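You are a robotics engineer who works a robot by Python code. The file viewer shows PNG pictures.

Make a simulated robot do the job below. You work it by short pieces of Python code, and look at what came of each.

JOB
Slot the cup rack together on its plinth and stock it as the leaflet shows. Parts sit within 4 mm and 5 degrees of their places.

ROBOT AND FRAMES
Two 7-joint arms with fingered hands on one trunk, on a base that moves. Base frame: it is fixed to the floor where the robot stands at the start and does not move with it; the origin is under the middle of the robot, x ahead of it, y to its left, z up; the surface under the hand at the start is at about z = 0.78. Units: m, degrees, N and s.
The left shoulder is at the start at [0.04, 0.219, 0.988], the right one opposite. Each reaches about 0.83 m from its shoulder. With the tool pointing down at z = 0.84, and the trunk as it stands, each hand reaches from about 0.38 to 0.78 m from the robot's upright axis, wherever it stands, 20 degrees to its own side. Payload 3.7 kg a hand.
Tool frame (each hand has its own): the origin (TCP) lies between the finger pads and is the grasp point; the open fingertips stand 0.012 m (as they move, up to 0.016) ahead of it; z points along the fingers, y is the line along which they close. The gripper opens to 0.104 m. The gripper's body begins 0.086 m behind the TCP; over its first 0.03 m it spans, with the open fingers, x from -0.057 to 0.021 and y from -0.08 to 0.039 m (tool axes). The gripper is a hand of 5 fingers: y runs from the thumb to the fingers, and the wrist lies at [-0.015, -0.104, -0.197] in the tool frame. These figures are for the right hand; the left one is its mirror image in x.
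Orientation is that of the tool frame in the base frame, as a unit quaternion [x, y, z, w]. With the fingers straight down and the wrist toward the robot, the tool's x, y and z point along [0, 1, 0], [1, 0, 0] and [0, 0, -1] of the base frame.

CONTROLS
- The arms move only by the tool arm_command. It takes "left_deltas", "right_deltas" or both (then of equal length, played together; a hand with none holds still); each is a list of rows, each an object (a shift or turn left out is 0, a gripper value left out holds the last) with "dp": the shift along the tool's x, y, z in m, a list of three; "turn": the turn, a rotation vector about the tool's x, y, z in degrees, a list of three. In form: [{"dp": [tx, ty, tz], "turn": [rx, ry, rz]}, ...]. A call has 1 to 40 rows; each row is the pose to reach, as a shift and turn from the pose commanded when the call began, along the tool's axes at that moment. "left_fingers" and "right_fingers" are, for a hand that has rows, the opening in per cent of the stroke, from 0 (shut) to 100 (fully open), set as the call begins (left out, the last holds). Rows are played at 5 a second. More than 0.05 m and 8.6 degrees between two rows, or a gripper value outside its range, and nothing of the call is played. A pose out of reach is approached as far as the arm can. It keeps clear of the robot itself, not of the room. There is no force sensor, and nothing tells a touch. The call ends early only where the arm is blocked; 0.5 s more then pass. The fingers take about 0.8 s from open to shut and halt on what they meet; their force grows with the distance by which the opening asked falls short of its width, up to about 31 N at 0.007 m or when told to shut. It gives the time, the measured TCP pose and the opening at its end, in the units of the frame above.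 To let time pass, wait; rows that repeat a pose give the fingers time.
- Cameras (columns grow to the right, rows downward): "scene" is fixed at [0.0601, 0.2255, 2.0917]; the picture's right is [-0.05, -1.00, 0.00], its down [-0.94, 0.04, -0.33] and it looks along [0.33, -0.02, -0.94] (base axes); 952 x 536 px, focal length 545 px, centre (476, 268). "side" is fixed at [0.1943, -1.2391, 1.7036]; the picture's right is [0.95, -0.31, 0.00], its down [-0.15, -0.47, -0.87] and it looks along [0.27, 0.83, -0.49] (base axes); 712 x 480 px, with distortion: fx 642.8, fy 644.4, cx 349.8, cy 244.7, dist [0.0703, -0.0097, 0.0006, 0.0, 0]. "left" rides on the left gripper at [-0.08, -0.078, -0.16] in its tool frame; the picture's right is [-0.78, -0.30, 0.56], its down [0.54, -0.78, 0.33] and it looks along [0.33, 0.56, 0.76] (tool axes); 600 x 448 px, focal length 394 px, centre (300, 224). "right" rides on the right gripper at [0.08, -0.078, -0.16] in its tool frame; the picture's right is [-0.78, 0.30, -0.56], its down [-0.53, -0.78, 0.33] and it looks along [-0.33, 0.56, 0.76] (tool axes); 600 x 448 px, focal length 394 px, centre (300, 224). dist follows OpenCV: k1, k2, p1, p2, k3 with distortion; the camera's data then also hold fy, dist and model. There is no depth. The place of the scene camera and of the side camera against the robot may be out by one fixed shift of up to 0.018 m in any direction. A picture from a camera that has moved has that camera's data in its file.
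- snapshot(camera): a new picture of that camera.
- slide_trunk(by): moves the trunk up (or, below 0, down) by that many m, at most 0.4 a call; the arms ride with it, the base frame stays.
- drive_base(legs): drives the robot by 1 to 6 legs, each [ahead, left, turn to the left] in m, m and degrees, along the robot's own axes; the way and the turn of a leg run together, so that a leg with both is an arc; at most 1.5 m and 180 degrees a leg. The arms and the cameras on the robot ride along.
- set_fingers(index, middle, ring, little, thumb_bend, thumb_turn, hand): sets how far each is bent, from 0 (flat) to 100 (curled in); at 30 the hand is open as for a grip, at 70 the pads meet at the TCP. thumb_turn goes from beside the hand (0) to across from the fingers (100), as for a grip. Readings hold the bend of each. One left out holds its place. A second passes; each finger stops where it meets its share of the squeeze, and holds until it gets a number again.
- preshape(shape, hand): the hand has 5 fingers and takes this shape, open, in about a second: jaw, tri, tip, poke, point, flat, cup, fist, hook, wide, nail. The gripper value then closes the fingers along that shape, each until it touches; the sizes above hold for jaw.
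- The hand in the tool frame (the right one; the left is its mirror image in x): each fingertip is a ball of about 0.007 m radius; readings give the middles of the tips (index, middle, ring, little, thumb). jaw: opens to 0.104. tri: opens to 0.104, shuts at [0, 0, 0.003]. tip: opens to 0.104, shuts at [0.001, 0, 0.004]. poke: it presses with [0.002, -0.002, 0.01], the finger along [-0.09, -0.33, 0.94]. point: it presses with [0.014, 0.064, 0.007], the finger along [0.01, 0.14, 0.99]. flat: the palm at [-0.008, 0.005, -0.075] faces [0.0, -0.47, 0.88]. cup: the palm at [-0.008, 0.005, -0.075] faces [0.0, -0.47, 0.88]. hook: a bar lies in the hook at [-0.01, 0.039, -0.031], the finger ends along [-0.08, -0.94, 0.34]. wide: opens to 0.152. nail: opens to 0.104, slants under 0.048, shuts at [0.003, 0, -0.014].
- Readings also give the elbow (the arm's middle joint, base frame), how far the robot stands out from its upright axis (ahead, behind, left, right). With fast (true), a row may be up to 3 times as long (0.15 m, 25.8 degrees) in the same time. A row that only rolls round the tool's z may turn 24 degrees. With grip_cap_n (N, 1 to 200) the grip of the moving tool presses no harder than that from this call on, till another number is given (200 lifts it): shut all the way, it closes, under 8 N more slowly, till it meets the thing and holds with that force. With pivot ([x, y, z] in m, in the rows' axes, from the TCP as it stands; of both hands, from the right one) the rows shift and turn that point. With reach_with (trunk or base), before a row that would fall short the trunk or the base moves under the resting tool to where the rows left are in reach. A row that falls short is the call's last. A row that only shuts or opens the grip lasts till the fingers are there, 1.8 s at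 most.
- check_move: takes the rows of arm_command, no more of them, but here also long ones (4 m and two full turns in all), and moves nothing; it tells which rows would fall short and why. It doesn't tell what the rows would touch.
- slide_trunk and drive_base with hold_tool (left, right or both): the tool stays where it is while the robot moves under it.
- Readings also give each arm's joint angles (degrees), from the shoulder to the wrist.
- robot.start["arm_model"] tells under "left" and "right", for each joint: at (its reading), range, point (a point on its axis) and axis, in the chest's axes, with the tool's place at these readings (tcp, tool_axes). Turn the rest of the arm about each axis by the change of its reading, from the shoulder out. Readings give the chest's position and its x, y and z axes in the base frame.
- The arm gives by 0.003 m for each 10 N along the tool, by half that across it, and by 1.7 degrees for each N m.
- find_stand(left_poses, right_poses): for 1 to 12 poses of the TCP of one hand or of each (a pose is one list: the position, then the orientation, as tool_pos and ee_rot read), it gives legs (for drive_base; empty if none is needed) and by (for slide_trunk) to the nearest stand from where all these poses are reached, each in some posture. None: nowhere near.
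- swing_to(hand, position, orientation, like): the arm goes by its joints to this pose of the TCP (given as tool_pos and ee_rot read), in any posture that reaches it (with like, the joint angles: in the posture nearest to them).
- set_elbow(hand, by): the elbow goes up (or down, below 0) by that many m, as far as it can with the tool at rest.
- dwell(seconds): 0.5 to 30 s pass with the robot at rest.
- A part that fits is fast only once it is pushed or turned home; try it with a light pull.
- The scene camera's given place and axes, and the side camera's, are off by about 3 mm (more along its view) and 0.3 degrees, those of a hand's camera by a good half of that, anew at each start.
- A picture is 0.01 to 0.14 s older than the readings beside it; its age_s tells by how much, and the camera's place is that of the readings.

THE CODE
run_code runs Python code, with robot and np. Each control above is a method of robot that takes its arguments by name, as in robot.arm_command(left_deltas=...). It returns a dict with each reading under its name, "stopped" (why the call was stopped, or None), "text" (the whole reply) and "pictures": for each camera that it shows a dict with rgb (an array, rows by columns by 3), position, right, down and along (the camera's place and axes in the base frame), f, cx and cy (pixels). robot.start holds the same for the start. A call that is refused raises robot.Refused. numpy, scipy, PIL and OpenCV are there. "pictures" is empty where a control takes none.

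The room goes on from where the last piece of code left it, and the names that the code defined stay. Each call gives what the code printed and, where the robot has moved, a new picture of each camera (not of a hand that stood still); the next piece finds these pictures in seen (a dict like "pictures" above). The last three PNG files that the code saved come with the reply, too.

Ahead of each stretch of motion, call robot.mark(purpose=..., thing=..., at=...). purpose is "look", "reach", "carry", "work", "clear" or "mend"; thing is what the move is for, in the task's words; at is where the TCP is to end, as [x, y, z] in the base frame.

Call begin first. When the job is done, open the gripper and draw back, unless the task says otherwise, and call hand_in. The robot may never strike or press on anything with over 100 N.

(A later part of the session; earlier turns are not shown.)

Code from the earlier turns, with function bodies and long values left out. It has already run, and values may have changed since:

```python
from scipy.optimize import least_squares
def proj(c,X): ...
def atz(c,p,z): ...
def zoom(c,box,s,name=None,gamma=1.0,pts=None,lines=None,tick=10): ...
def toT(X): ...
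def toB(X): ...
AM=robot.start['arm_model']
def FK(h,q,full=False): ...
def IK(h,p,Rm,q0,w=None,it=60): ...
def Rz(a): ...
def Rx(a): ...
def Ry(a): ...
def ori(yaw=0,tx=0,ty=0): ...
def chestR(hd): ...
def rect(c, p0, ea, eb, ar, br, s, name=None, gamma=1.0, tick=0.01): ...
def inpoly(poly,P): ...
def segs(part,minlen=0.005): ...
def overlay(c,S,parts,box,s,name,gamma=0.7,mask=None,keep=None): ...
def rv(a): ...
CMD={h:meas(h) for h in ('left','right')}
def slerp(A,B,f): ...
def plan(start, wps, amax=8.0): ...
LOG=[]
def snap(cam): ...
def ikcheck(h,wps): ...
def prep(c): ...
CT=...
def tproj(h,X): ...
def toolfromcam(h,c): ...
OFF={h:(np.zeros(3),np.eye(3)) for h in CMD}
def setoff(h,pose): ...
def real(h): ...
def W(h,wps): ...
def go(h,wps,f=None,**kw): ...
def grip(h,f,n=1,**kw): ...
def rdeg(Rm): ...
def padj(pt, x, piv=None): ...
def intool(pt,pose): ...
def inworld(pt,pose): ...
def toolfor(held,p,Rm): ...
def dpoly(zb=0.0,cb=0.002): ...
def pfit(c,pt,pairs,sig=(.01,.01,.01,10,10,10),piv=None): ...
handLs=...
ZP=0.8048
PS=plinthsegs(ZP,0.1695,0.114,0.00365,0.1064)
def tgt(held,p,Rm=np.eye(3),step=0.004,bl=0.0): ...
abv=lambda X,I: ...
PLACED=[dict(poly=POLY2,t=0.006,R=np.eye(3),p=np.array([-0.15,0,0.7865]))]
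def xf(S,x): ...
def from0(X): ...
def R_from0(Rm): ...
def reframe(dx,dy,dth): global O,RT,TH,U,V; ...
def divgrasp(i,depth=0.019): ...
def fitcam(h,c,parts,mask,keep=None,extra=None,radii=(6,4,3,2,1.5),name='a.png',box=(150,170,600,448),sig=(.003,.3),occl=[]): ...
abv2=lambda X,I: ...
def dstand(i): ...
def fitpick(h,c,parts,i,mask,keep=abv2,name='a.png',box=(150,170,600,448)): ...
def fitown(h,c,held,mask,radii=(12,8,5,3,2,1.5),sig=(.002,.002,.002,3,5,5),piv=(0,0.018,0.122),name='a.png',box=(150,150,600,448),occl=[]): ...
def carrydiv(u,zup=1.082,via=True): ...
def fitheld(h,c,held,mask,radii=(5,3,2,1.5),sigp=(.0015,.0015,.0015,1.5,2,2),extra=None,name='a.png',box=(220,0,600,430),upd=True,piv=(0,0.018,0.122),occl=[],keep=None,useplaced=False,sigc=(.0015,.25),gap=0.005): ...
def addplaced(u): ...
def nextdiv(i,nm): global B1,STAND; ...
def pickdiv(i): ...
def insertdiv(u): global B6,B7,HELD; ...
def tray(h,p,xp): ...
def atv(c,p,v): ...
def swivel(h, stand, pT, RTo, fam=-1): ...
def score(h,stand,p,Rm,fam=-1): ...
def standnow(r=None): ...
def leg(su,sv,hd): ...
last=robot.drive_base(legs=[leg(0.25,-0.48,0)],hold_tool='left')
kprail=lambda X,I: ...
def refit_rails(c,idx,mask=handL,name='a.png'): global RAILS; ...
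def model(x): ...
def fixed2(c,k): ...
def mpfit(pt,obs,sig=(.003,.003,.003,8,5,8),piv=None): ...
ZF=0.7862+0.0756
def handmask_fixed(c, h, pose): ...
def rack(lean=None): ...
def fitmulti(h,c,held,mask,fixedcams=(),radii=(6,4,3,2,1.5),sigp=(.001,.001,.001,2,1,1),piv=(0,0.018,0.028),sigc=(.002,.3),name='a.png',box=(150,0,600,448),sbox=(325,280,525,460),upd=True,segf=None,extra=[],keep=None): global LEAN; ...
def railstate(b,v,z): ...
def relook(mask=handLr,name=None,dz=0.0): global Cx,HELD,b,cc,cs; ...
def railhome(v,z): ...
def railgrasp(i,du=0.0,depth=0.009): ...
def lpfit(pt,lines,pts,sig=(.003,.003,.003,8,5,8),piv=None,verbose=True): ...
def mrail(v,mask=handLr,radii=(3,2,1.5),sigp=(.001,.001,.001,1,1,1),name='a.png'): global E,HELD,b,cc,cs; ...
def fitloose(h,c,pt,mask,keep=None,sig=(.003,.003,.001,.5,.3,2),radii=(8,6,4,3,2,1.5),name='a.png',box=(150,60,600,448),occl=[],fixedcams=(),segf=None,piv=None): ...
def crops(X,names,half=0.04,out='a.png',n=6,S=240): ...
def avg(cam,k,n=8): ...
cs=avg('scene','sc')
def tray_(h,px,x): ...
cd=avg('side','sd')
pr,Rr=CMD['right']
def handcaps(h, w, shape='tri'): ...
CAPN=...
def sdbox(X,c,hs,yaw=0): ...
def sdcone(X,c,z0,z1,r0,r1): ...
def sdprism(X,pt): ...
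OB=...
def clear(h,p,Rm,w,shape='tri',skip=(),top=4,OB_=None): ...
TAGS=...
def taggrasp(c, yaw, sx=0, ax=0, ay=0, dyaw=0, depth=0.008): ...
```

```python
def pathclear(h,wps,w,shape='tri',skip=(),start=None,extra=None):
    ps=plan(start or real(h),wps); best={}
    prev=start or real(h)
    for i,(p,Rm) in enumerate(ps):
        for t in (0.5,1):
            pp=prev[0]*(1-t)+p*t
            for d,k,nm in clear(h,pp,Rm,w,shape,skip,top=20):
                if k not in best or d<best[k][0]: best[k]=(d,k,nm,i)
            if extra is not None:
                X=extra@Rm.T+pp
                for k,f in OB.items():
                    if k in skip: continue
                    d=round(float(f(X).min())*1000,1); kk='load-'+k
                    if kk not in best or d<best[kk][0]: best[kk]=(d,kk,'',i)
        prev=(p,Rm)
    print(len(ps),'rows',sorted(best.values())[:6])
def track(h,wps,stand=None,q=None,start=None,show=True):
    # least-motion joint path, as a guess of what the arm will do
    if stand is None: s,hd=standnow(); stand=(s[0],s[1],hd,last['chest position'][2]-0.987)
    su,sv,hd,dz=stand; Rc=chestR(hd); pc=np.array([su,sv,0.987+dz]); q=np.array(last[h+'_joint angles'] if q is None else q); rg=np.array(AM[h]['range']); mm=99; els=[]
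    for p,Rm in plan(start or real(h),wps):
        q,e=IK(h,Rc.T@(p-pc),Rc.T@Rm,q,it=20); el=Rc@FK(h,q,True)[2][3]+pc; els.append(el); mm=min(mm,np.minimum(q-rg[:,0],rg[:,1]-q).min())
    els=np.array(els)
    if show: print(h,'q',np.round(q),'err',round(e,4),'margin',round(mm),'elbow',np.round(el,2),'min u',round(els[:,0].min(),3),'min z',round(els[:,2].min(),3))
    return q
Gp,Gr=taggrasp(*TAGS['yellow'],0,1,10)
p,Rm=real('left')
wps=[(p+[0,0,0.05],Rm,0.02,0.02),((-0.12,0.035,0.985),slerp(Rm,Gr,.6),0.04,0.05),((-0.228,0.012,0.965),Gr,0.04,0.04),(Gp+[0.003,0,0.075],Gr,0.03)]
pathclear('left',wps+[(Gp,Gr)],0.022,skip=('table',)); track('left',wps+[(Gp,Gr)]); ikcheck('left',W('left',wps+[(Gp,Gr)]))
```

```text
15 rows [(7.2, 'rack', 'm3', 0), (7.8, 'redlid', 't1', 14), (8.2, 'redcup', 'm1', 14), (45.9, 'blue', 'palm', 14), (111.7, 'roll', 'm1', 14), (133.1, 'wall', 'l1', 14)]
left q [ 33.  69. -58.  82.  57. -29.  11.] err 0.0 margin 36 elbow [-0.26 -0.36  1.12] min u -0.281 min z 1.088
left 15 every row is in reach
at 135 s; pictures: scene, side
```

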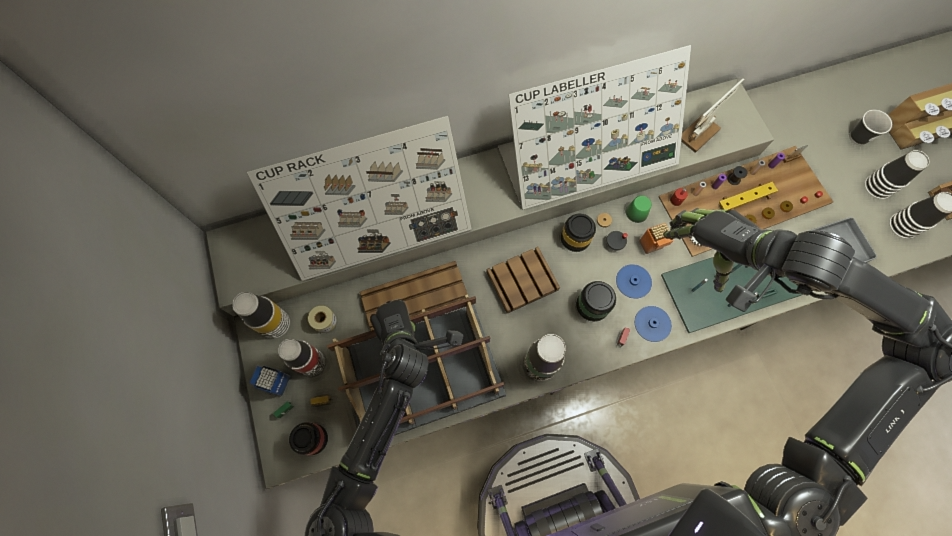

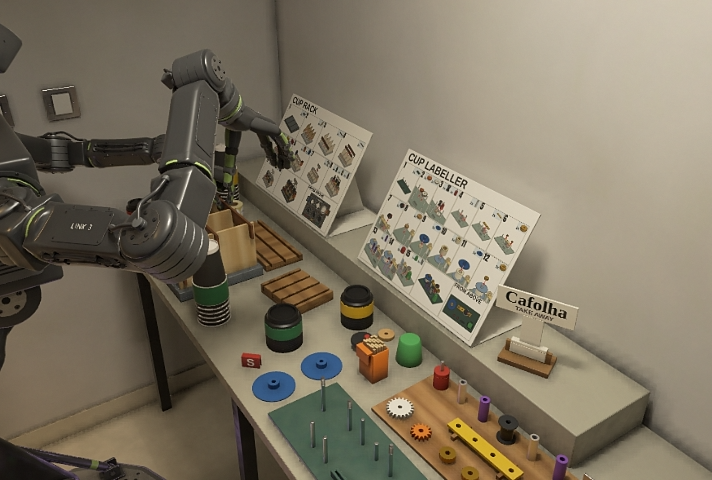

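```python
robot.mark(purpose='clear',thing='back rail',at=list(toB(p+[0,0,0.05])))
grip('left',21,1)
robot.mark(purpose='reach',thing='yellow tag',at=list(toB(Gp)))
go('left',wps)
T1=prep(snap('left')); zoom(T1,(150,130,600,448),3,'a.png',0.7,tick=20)
```

```text
rows 1
t 136.4 stopped None
left p [-0.0032  0.0925  0.9211] err mm [ 0.2 -1.8  1.7] deg [ 0.28 -0.01  0.02] w 0.0224 bend [61.0, 61.0, 97.0, 98.0, 62.0, 100.0] q [ 48.  48. -55. 101.  31. -66.  51.] elb [-0.2  -0.26  1.08]
rows 13
t 139.7 stopped None
left p [-0.235   0.0152  0.8748] err mm [ 0.7 -0.8  0.5] deg [ 0.44 -0.03  0.18] w 0.021 bend [61.0, 61.0, 95.0, 96.0, 62.0, 100.0] q [ 37.  76. -54.  91.  61. -37.  11.] elb [-0.28 -0.38  1.16]
at 140 s; pictures: scene, left, side, a.png
```

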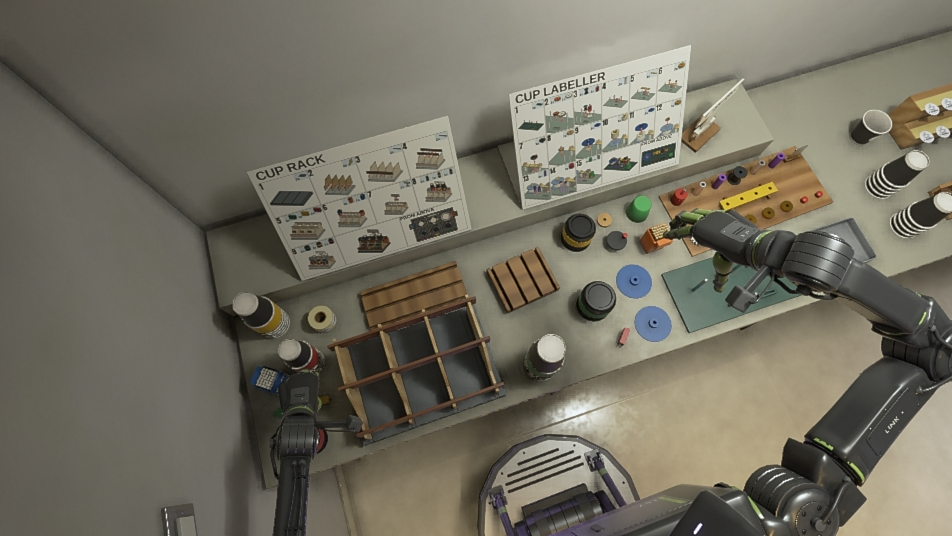

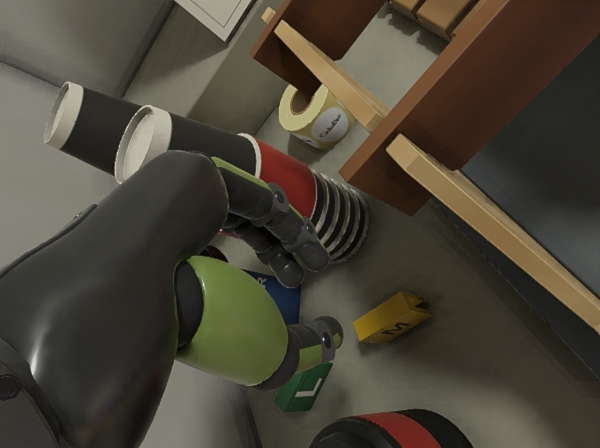

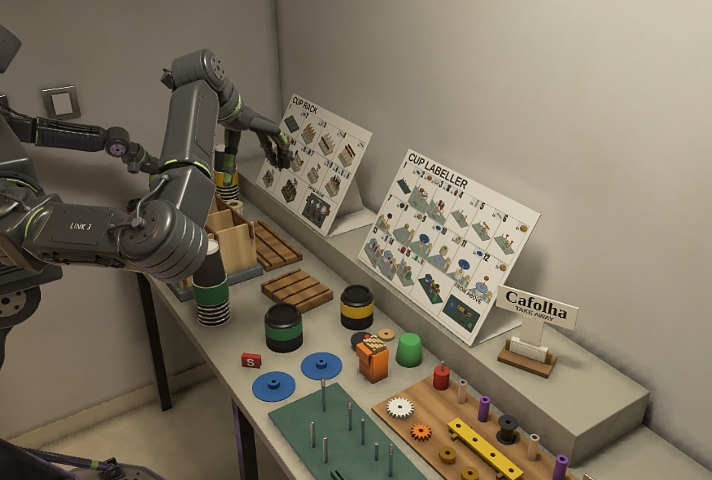

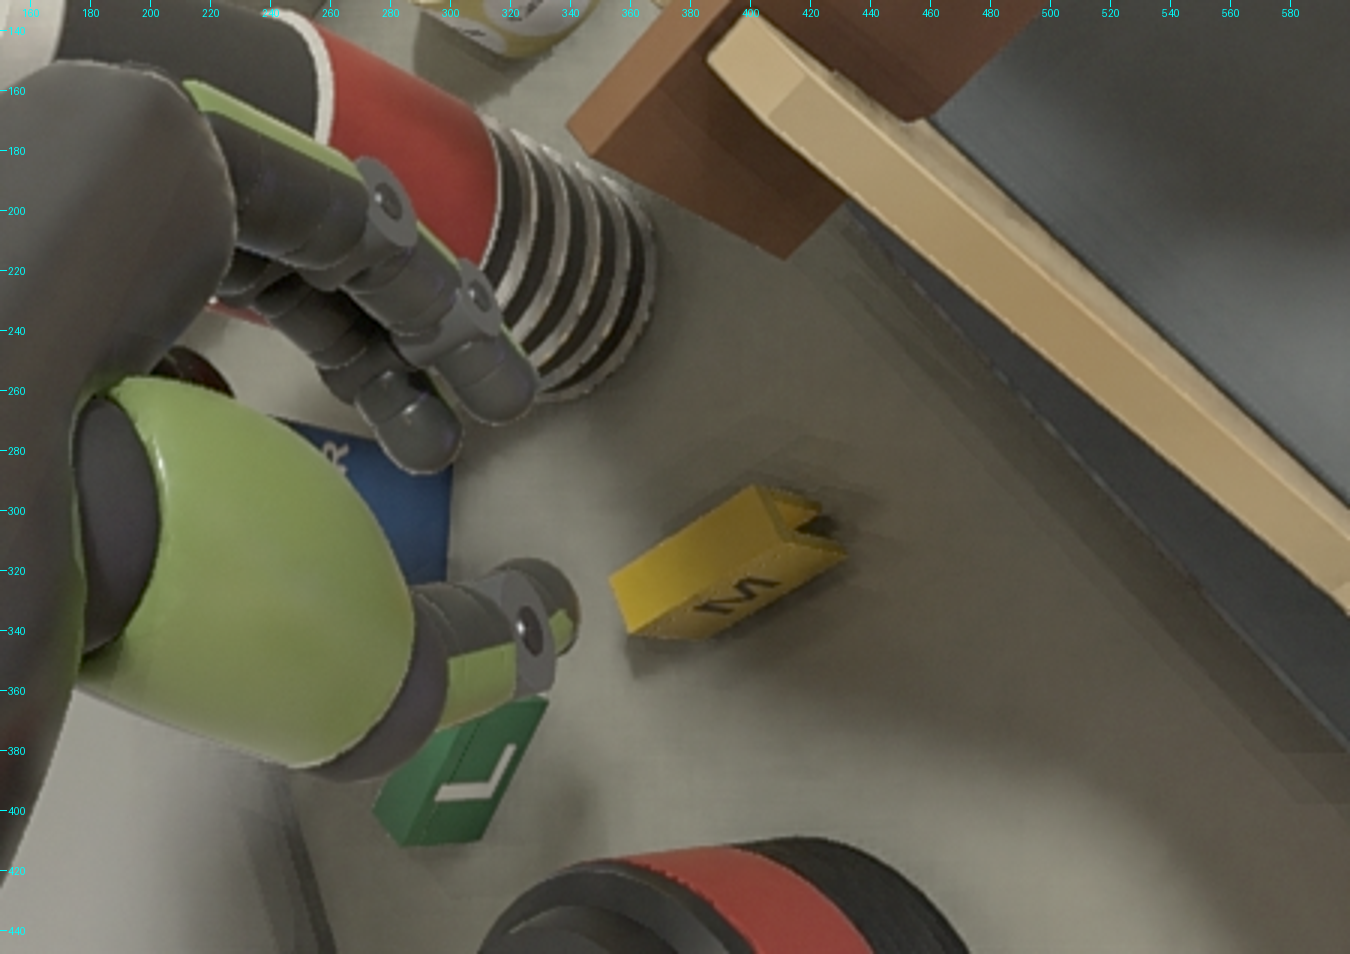

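```python
handT=[[(0,250),(150,140),(215,150),(285,180),(315,220),(335,255),(335,275),(305,292),(290,320),(330,312),(347,330),(343,352),(335,364),(290,382),(265,393),(175,365),(140,448),(0,448)]]
def krack(X,I): return X[:,2]>ZP-0.0003
def camrack(h,c,mask,name='a.png',box=(150,0,600,448),sig=(.003,.3),radii=(6,4,3,2,1.5),occl=[],keep=krack):
    return fitcam(h,c,rack(),mask,keep,extra=PS[:4],radii=radii,name=name,box=box,sig=sig,occl=occl)
cT1=camrack('left',T1,handT)
zoom(T1,(345,280,440,355),13,'b.png',0.55,tick=5)
zoom(T1,(265,350,345,420),13,'c.png',0.55,tick=5)
```

```text
n,med [(698, 0.18)]
[-0.5 -1.5  0.8] [-0.21 -0.12  0.15] sd [0.1 0.1 0.2]
off left [ 1.7 -2.8  4. ] [-0.31  0.03  0.28]
at 140 s; pictures: a.png, b.png, c.png
```

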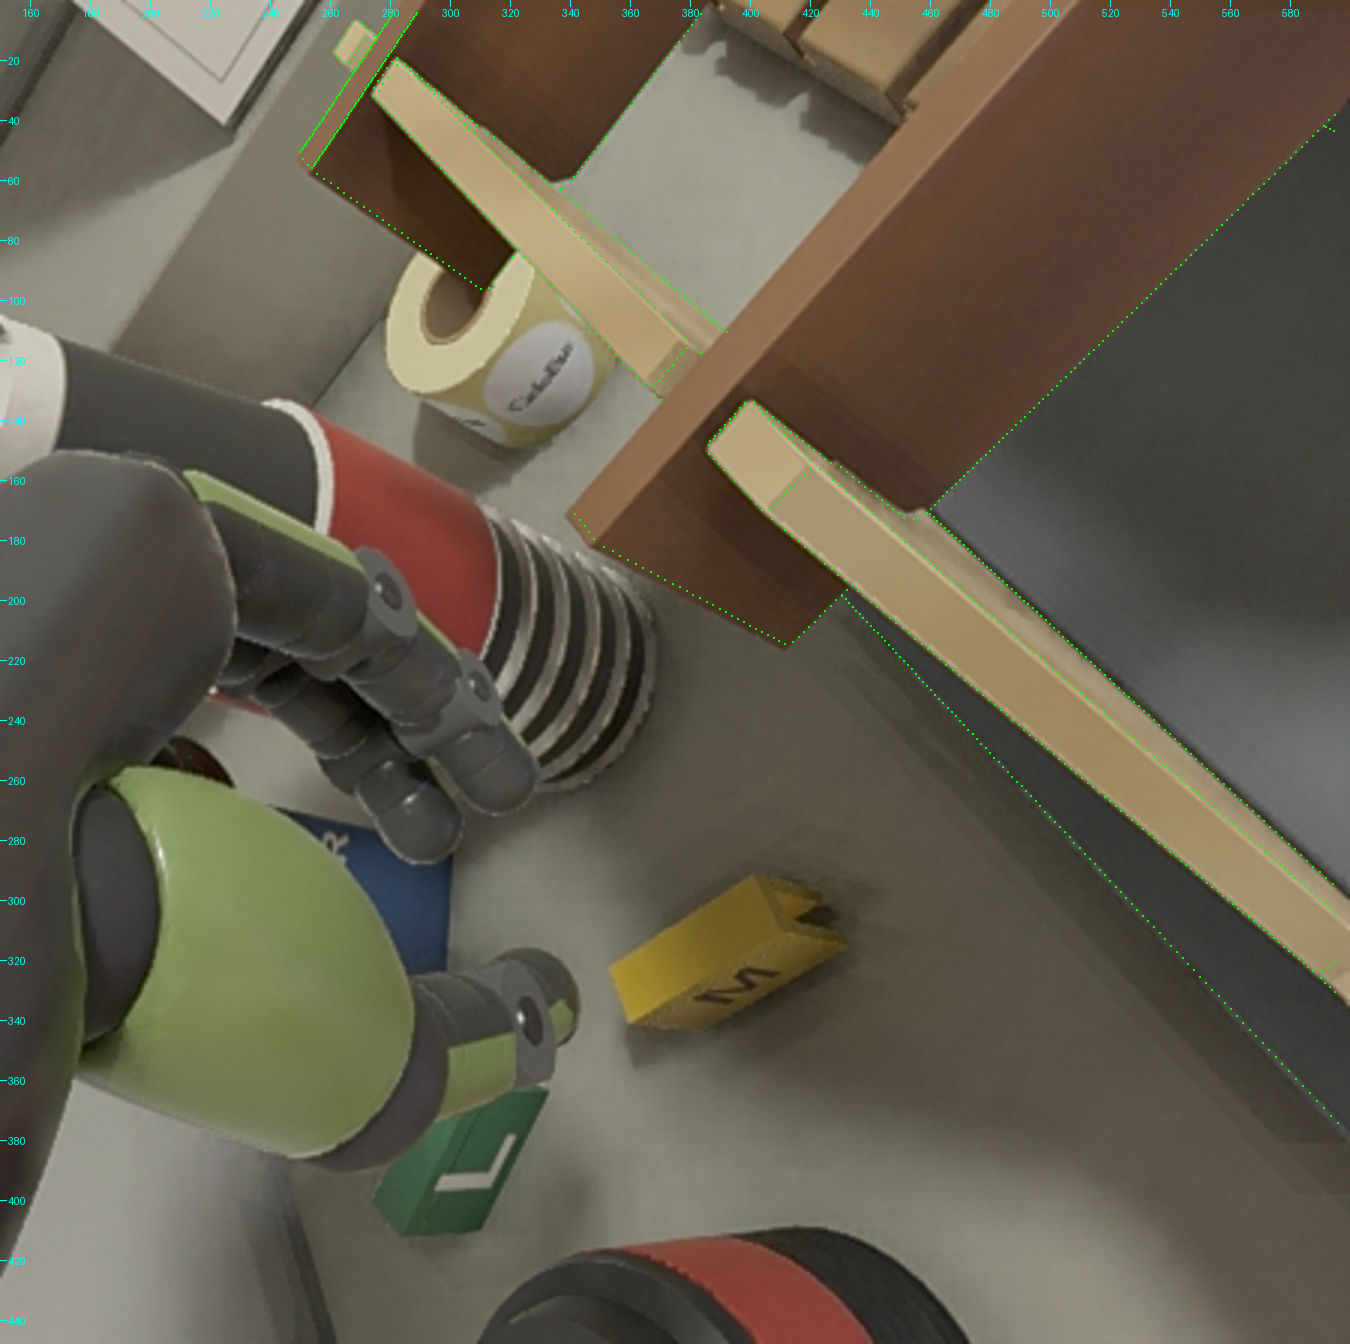

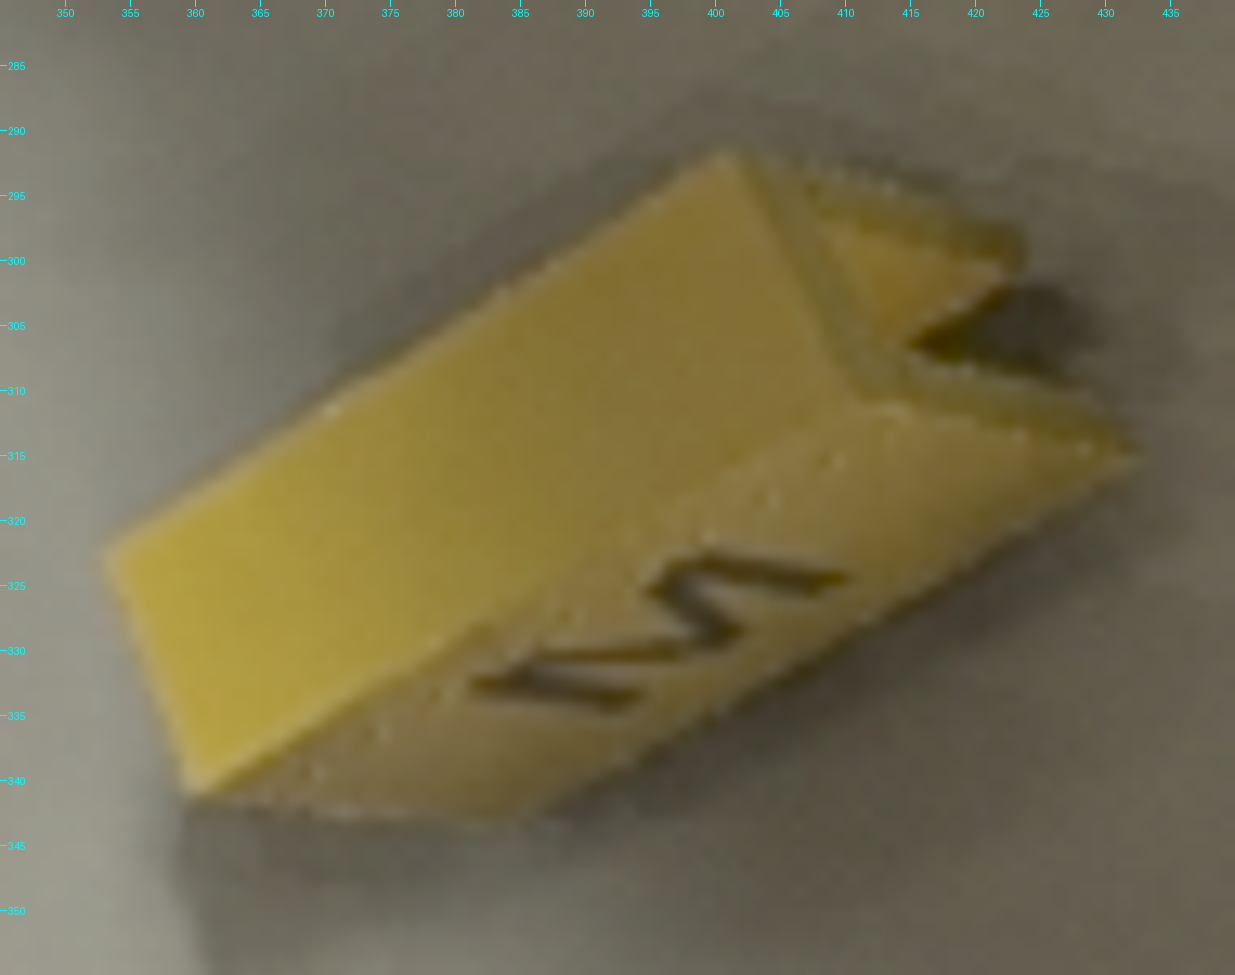

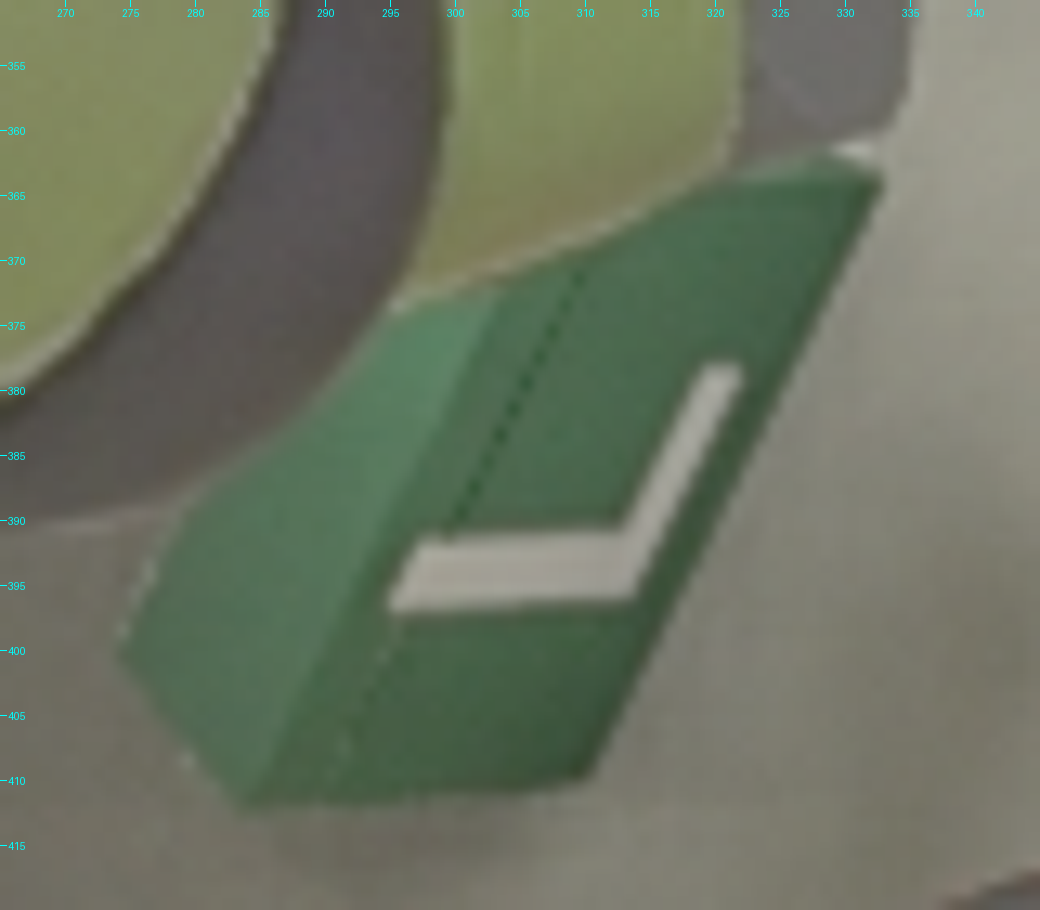

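```python
obsY=[((-1,1,1),(353,322.5)),((1,1,1),(401,291.5)),((1,-1,1),(410.8,310.5)),((-1,-1,1),(359.3,341.5)),((-1,-1,0),(384.5,343)),((1,-1,0),(432.7,315)),((1,1,0),(423.5,297.3))]
obsG=[((-1,1,1),(274,400)),((-1,-1,1),(283.3,412.3)),((-1,-1,0),(310.3,410.3)),((1,-1,0),(333,363.5))]
cs0=cs
def f(x):
    L,T,H,z0=x[6:]; out=[]
    for ob,(u,v,a) in ((obsY,x[:3]),(obsG,x[3:6])):
        for s,q in ob: out.append(proj(cT1,toB(np.array([u,v,z0])+Rz(a)@np.array([s[0]*L/2,s[1]*T/2,s[2]*H])))-q)
    return np.r_[np.concatenate(out),(z0-0.7795)/0.002]
s=least_squares(f,[-.2365,.0155,-9,-.322,.0225,22,.04,.013,.03,.78],x_scale=[1e-3,1e-3,1]*2+[1e-3]*4); print(np.round(s.x,4),np.round(s.fun,1))
x=s.x; pe=np.array([x[0],x[1],x[9]])+Rz(x[2])@np.array([x[6]/2,0,0])
rect(cT1,pe,Rz(x[2])@[0,1,0],(0,0,1),(-0.012,0.012),(-0.004,0.036),25,'a.png',0.5,tick=0.002)
```

```text
[-0.2394  0.0127 -8.8899 -0.3255  0.0205 22.6018  0.0398  0.0127  0.0282  0.7795] [-0.3  0.1  0.2  0.1 -0.2  0.1  0.7 -0.3 -0.3  0.   0.  -0.  -0.1 -0.1 -0.5  0.3  0.1  0.3  0.1 -0.7  0.2 -0.   0. ]
at 140 s; pictures: a.png
```

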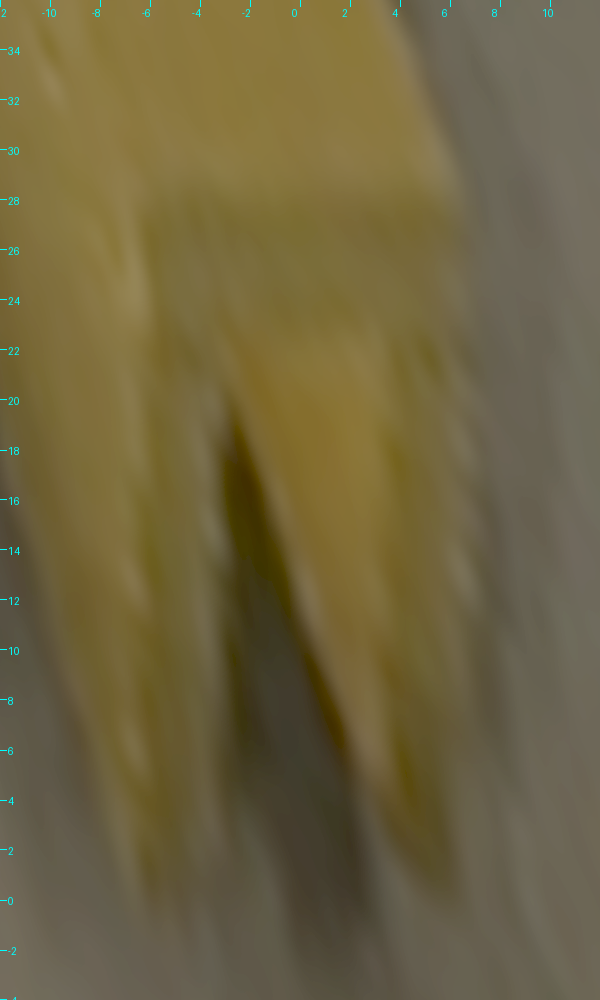

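```python
TPOLY=np.array([(-.0064,0),(-.0054,0),(-.0034,.003),(-.0034,.023),(.0034,.023),(.0034,.003),(.0054,0),(.0064,0),(.0064,.028),(-.0064,.028)])
def mktag(u,v,z,yaw): return dict(poly=TPOLY,t=0.04,R=Rz(yaw),p=np.array([u,v,z]))
ZT=0.7795
TG={'yellow':mktag(x[0],x[1],ZT,x[2]),'green':mktag(x[3],x[4],ZT,x[5]),'red':mktag(0.482,-0.076,ZT,46)}
def ring(c,z,r,n=48):
    a=np.linspace(0,2*np.pi,n+1); return np.c_[c[0]+r*np.cos(a),c[1]+r*np.sin(a),np.full(n+1,z)]
def show(c,curves,box,s,name,gamma=0.6): zoom(c,box,s,name,gamma,lines=[proj(c,toB(k)) for k in curves],tick=20)
cur=[ring((-0.275,-0.062),z,r) for z,r in ((0.78,.036),(0.856,.036),(0.866,.028))]+[ring((-0.24,0.109),z,r) for z,r in ((0.78,.037),(0.948,.025))]+[ring((-0.305,0.23),0.97,0.028)]
show(cT1,cur,(0,60,500,448),3,'a.png'); show(cs0,cur,(220,280,350,470),6,'b.png')
print([np.round(toT(atz(cT1,q,ZT)),4) for q in ((301,286),(299,323))])
```

```text
[array([-0.2995,  0.092 ,  0.7795]), array([-0.3175,  0.0675,  0.7795])]
at 140 s; pictures: a.png, b.png
```

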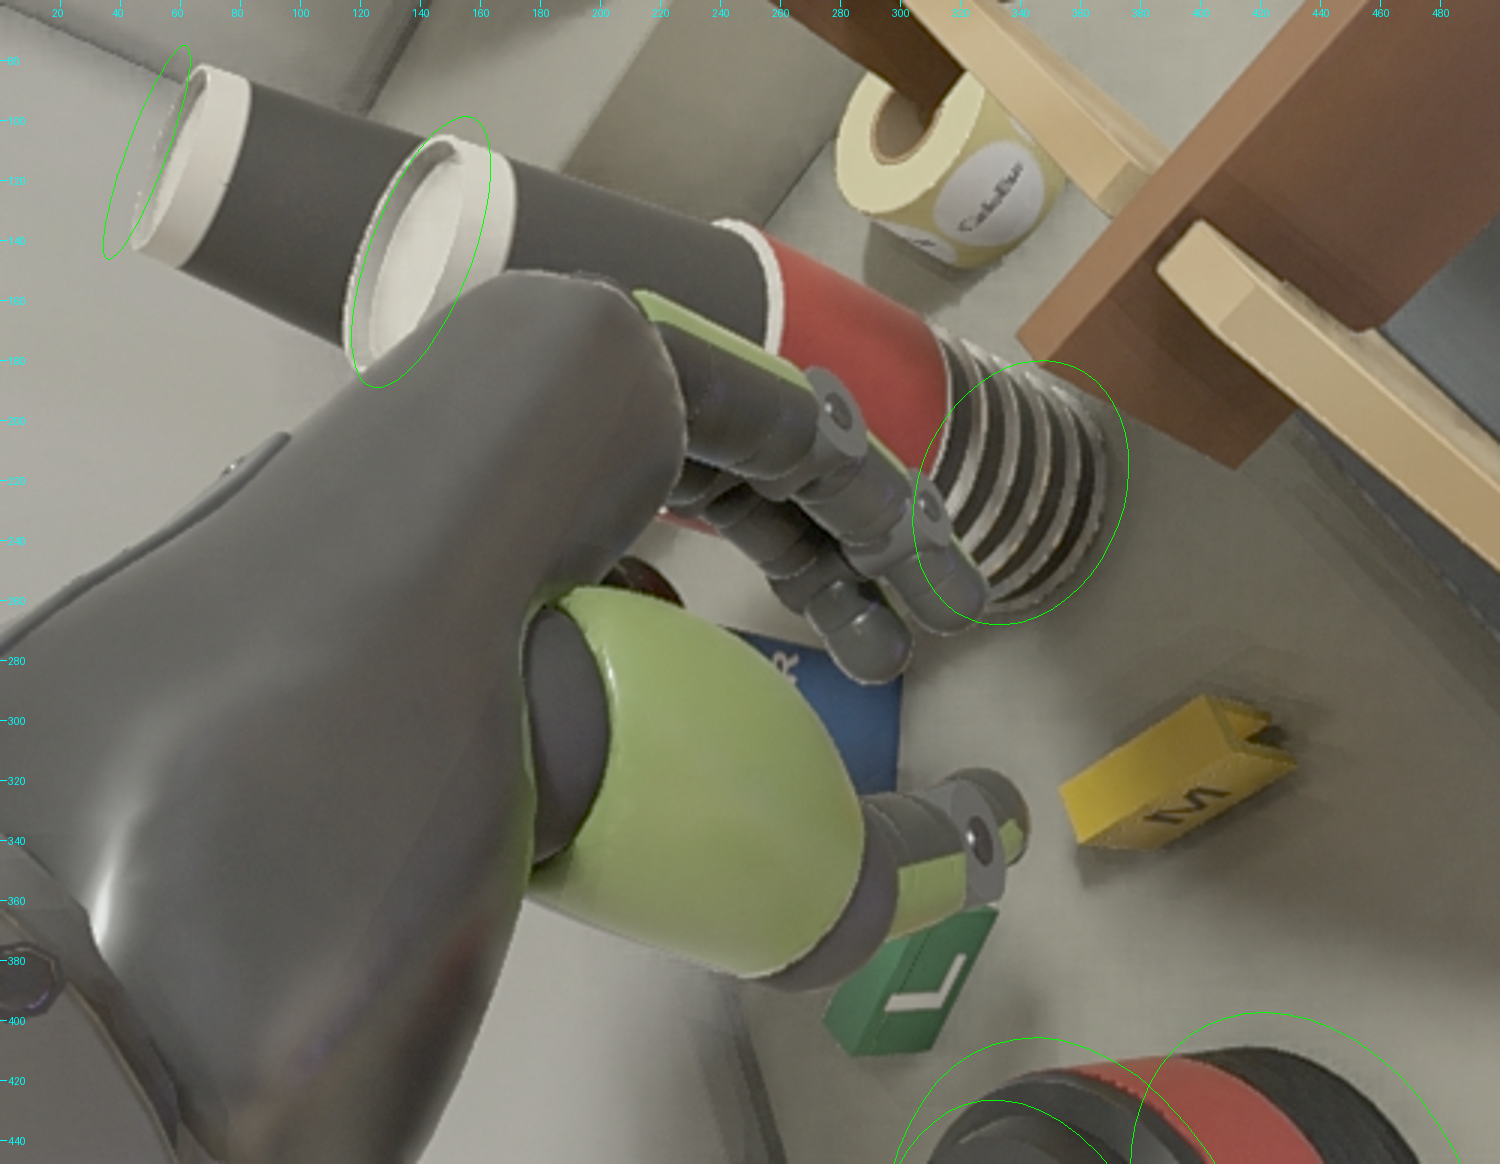

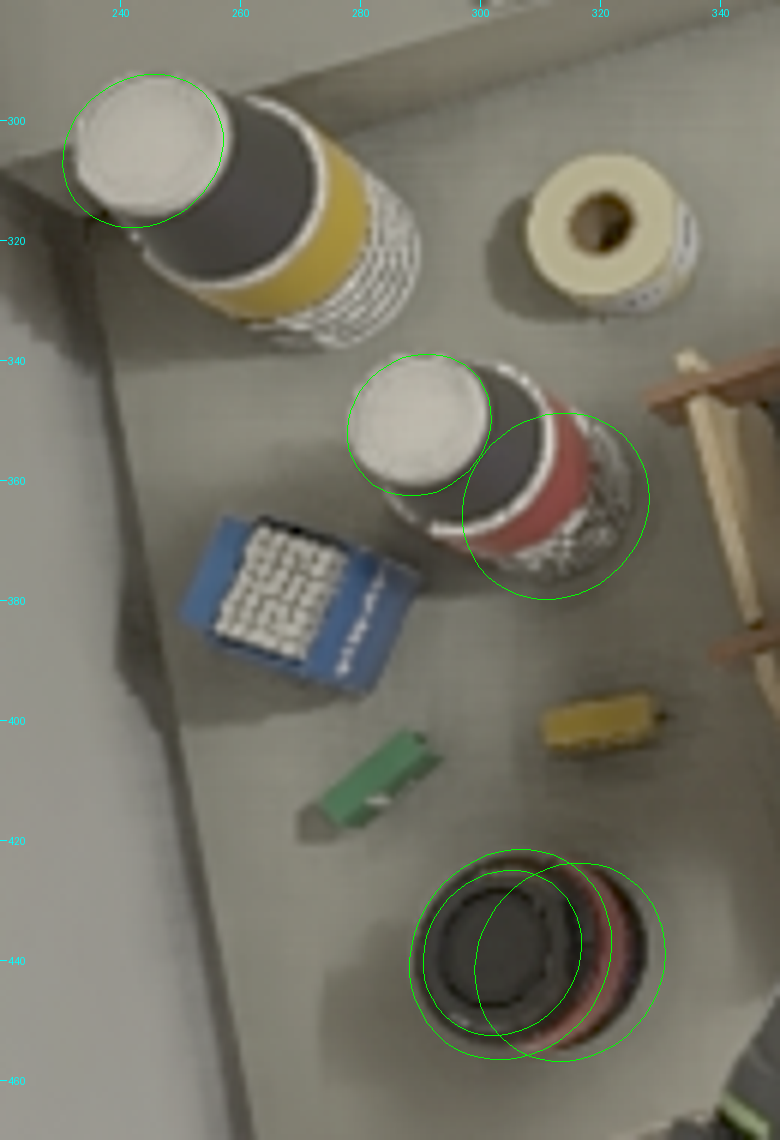

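```python
OB['redlid']=lambda X:sdcone(X,(-0.280,-0.064),0.78,0.866,0.035,0.034); OB['redcup']=lambda X:sdcone(X,(-0.243,0.108),0.78,0.948,0.038,0.025)
def tg(t): return t['p']+[0,0,0.028],np.degrees(np.arctan2(t['R'][1,0],t['R'][0,0]))
Gp,Gr=taggrasp(*tg(TG['yellow']),0,1,10); print(clear('left',Gp,Gr,0.022))
VF=-0.0942
def tagpts(held): 
    return np.array([[a,b_,c_] for a in (-.02,0,.02) for b_ in (-.0064,.0064) for c_ in (0,.028)])@held['R'].T+held['p']
go('left',[(Gp+[0,0,0.025],Gr,0.02,0.005),(Gp,Gr,0.008)])
grip('left',0,1)
HELD=intool(TG['yellow'],real('left'))
t_=tgt(HELD,(0,VF,ZF+0.010),np.eye(3),0.02)
p,Rm=real('left')
wps=[(p+[0,0,0.03],Rm,0.012,0),(p+[0.002,-0.005,0.10],Rm,0.03,0.03),((-0.2,-0.085,0.94),t_[1],0.04,0.04),((-0.04,-0.1,0.925),t_[1],0.04,0.03),t_]
pathclear('left',wps,0.013,skip=('table',),extra=tagpts(HELD)); ikcheck('left',W('left',wps))
```

```text
[(7.5, 'table', 'i3'), (9.8, 'redlid', 't1'), (11.7, 'redcup', 'm1'), (37.2, 'rack', 'palm')]
rows 7
t 141.7 stopped None
left p [-0.2391  0.015   0.797 ] err mm [ 2.  -0.6  1.5] deg [ 0.22 -0.15  0.14] w 0.021 bend [61.0, 61.0, 95.0, 96.0, 62.0, 100.0] q [ 34.  69. -59.  81.  57. -27.  11.] elb [-0.26 -0.36  1.12]
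rows 1
t 143.7 stopped None
left p [-0.2393  0.0149  0.7973] err mm [ 1.7 -0.6  1.8] deg [ 0.23 -0.15  0.22] w 0.0002 bend [71.0, 72.0, 100.0, 100.0, 70.0, 100.0] q [ 34.  69. -59.  81.  57. -27.  11.] elb [-0.26 -0.36  1.12]
15 rows [(11.3, 'redlid', 't1', 0), (11.5, 'load-rack', '', 14), (14.7, 'redcup', 'm1', 0), (21.0, 'rack', 'i3', 14), (29.0, 'load-redlid', '', 5), (45.4, 'blue', 'palm', 0)]
left 15 every row is in reach
at 144 s; pictures: scene, left, side
```

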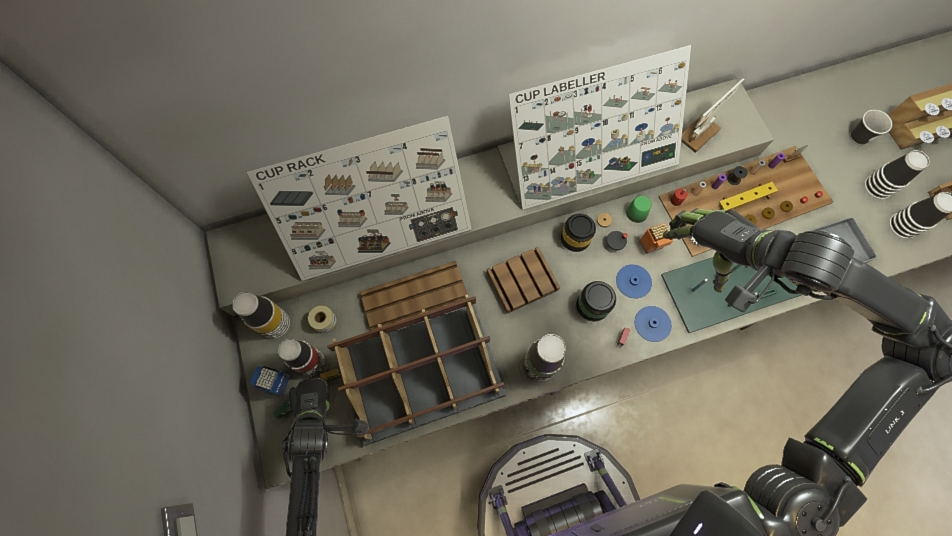

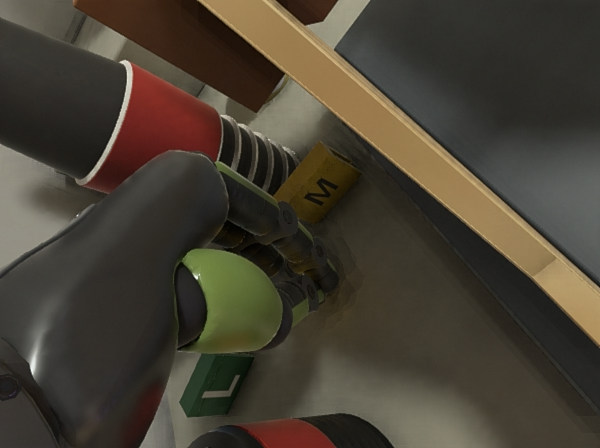

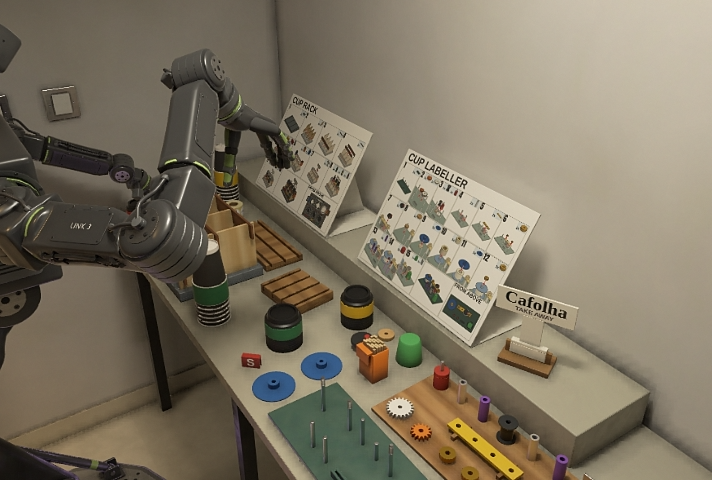

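```python
T2=prep(snap('left')); cs=avg('scene','sc',4)
cT2=camrack('left',T2,handLs+[[(0,0),(130,55),(300,150),(330,135),(365,170),(320,230),(0,300)]],name=None)
zoom(T2,(220,100,400,320),6,'a.png',0.5,tick=10)
zoom(cs,(280,340,370,420),12,'b.png',0.55,tick=5)
print(LOG[-1]); print(LOG[-2])
```

```text
n,med [(674, 0.34)]
[-0.5  5.1 -4.7] [ 0.44 -0.46 -0.21] sd [0.  0.1 0.1]
off left [ 2.7  3.7 -0.7] [ 0.13 -0.42  0.08]
t: 143.7
left_tool_pos: [0.2078, 0.5789, 0.7973]
left_ee_rot: [0.655, 0.75, 0.067, -0.056]
left_gripper_width: 0.0002
left_shape: tri
left_bend: [71.0, 72.0, 100.0, 100.0, 70.0, 100.0]
left_fingertips: [[-0.0082, 0.005, 0.0028], [0.009, 0.0009, 0.0031], [0.0251, -0.007, -0.0626], [0.0359, -0.0066, -0.0674], [-0.0012, 0.0034, 0.0013]]
left_joint angles: [33.6, 69.3, -59.0, 81.0, 56.9, -27.1, 10.8]
left_elbow: [-0.1602, 0.4924, 1.1223]
right_tool_pos: [0.3592, -0.1502, 1.2342]
right_ee_rot: [0.482, 0.876, -0.001, 0.0]
right_gripper_width: 0.1035
right_shape: jaw
right_bend: [30.0, 30.0, 30.0, 30.0, 30.0, 97.0]
right_fingertips: [[0.0064, 0.0575, 0.0031], [-0.0106, 0.0598, 0.0038], [-0.0279, 0.0584, -0.0005], [-0.0426, 0.0573, -0.0187], [0.0001, -0.0593, 0.0024]]
right_joint angles: [109.3, 65.1, -70.0, 113.7, -88.2, 90.2, -145.3]
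right_elbow: [0.1893, -0.4547, 1.2776]
left joints allow a turn about the tool's z of: [0.0, -160.0]
trunk travel left (down, up): [-0.459, 0.012]
robot x, y, heading: [-0.1284, -0.0265, 16.4]
stands out: [0.539, 0.298, 0.575, 0.57]
chest position: [-0.1253, -0.0266, 1.2222]
chest axes: [[0.9579, 0.287, -0.0017], [-0.287, 0.9579, -0.0006], [0.0015, 0.001, 1.0]]
t: 141.7
left_tool_pos: [0.2079, 0.5787, 0.797]
left_ee_rot: [0.656, 0.75, 0.067, -0.056]
left_gripper_width: 0.021
left_shape: tri
left_bend: [61.0, 61.0, 95.0, 96.0, 62.0, 100.0]
left_fingertips: [[-0.0091, 0.0176, 0.0038], [0.0076, 0.018, 0.004], [0.0252, -0.0068, -0.0565], [0.0368, -0.0075, -0.0622], [-0.0005, -0.0186, 0.0034]]
left_joint angles: [33.6, 69.3, -59.0, 81.0, 56.9, -27.1, 10.8]
left_elbow: [-0.1602, 0.4924, 1.1223]
right_tool_pos: [0.3591, -0.1502, 1.2342]
right_ee_rot: [0.482, 0.876, -0.001, 0.0]
right_gripper_width: 0.1035
right_shape: jaw
right_bend: [30.0, 30.0, 30.0, 30.0, 30.0, 97.0]
right_fingertips: [[0.0064, 0.0575, 0.0031], [-0.0106, 0.0598, 0.0038], [-0.0279, 0.0584, -0.0005], [-0.0426, 0.0573, -0.0187], [0.0001, -0.0593, 0.0024]]
right_joint angles: [109.3, 65.1, -70.0, 113.7, -88.2, 90.2, -145.3]
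right_elbow: [0.1893, -0.4547, 1.2776]
left joints allow a turn about the tool's z of: [0.0, -160.0]
trunk travel left (down, up): [-0.459, 0.012]
robot x, y, heading: [-0.1284, -0.0265, 16.4]
stands out: [0.552, 0.298, 0.575, 0.57]
chest position: [-0.1253, -0.0267, 1.2222]
chest axes: [[0.9579, 0.287, -0.0017], [-0.287, 0.9579, -0.0006], [0.0015, 0.001, 1.0]]
at 144 s; pictures: a.png, b.png
```

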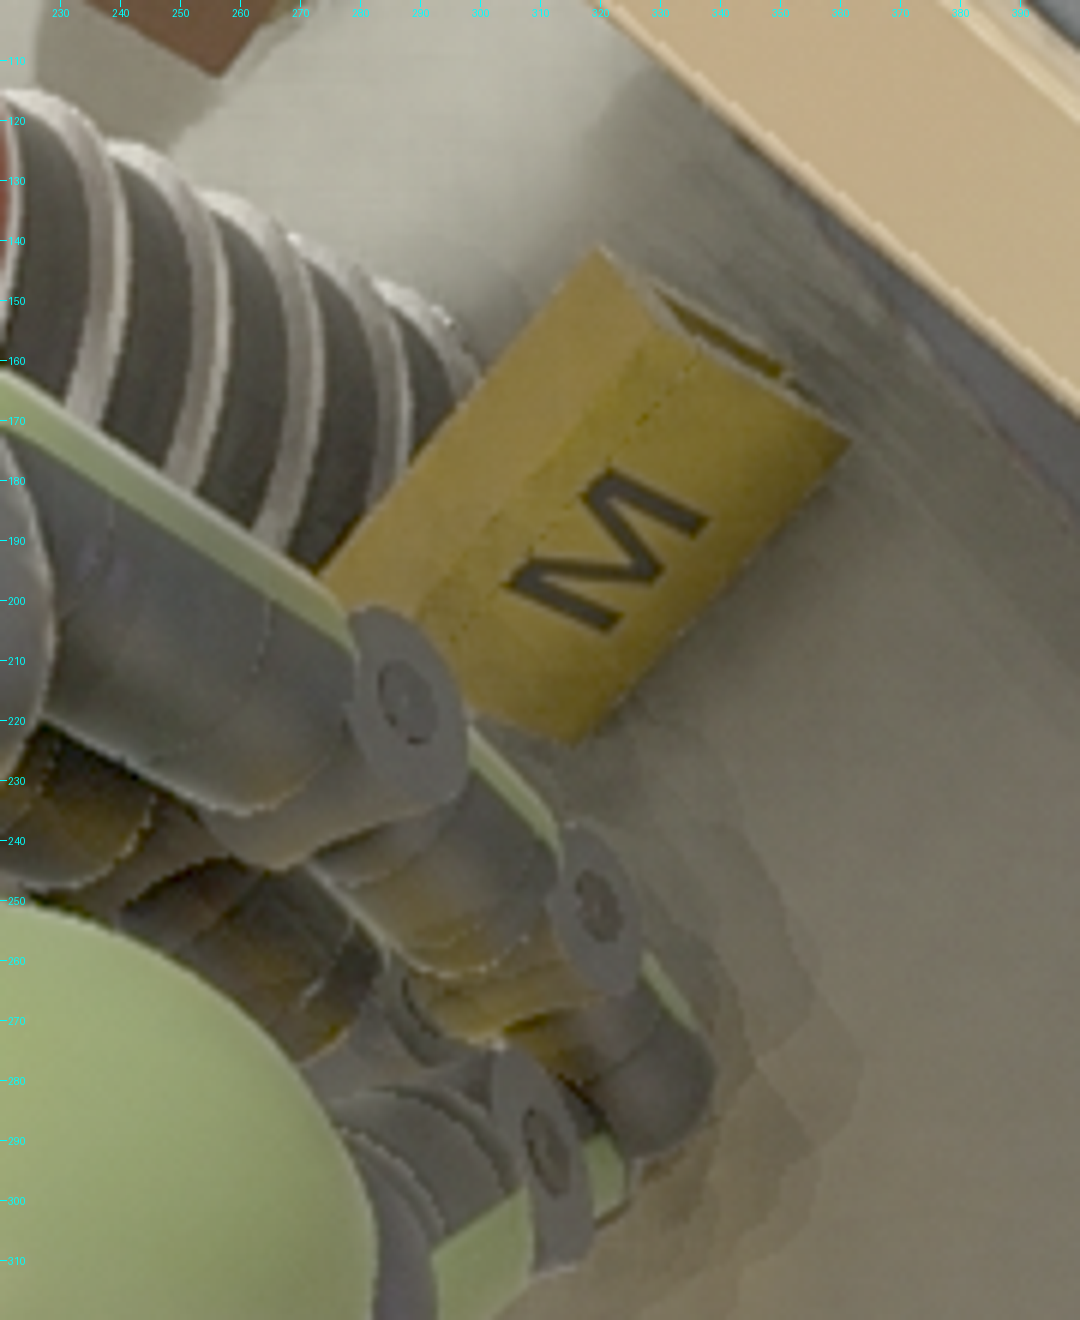

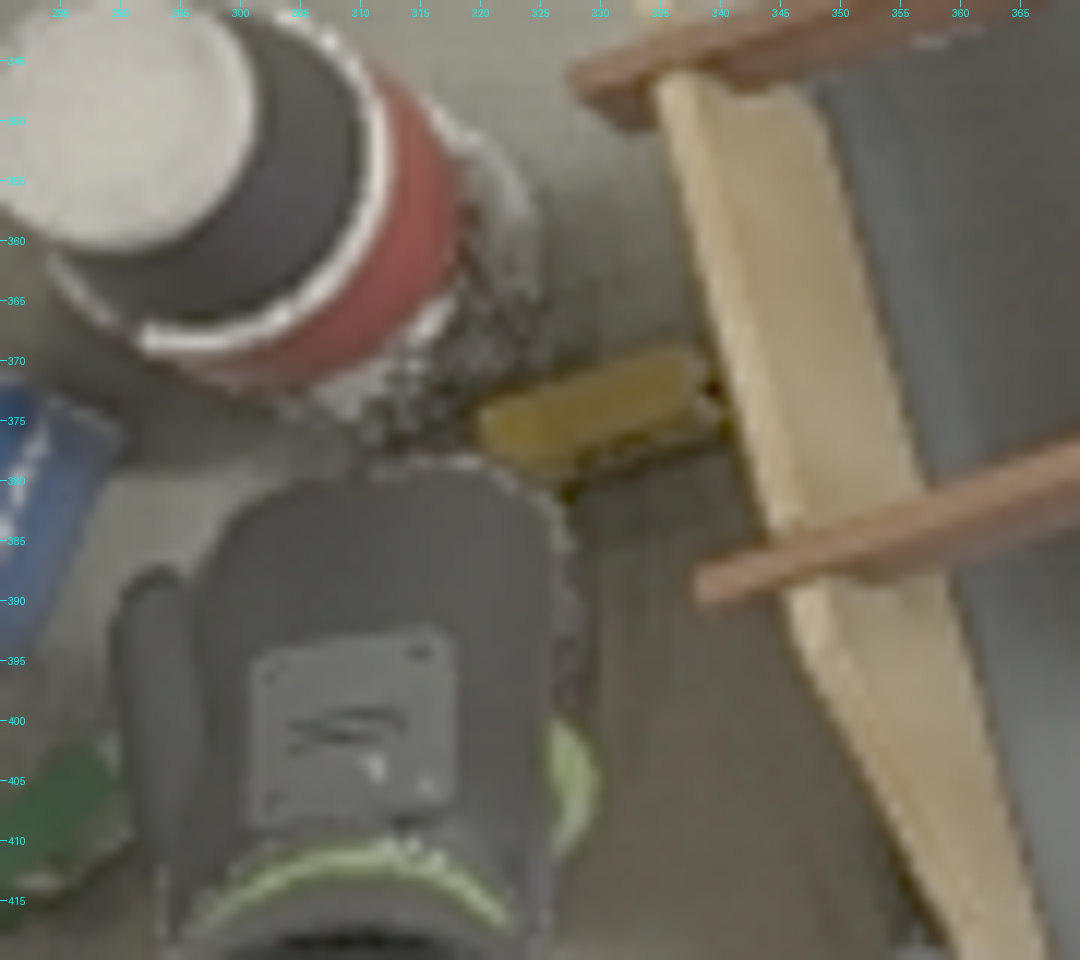

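```python
OFF['left']=(np.array([.0022,-.0028,.004]),rv((-0.3,0,0.28)))
mk=handLs+[[(0,0),(130,55),(300,150),(320,135),(365,170),(320,230),(0,300)]]
cT2=camrack('left',T2,mk,name='a.png',radii=(10,6,4,3,2,1.5),sig=(.002,.3))
obs=[((1,1,1),(319.5,141)),((1,-1,1),(329.5,156)),((1,-1,0),(362,173.5)),((-1,-1,0),(315,224))]
t=dict(mktag(-0.2,0.065,ZT,2))
t=mpfit(t,[(cT2,(s[0]*.02,s[1]*.0064,s[2]*.028),np.array(q)) for s,q in obs],sig=(.01,.01,.001,1,1,10)); print(t['p'],rdeg(t['R']))
overlay(cT2,segs(t),[t],(250,120,400,250),7,'b.png',0.5)
overlay(cs,segs(t),[t],(300,350,360,400),14,'c.png',0.5)
```

```text
n,med [(675, 0.34)]
[-0.9  5.1 -4.8] [ 0.43 -0.42 -0.2 ] sd [0.  0.1 0.1]
off left [ 2.7  3.7 -0.7] [ 0.13 -0.42  0.08]
res [-0.6 -0.5  0.  -0.2  0.7  0.5 -0.3  0.2] [-0.0031  0.0039 -0.0016  1.6652 -0.8605 -4.5699]
[-0.2031  0.0689  0.7779] [ 1.65 -0.89 -2.57]
at 144 s; pictures: a.png, b.png, c.png
```

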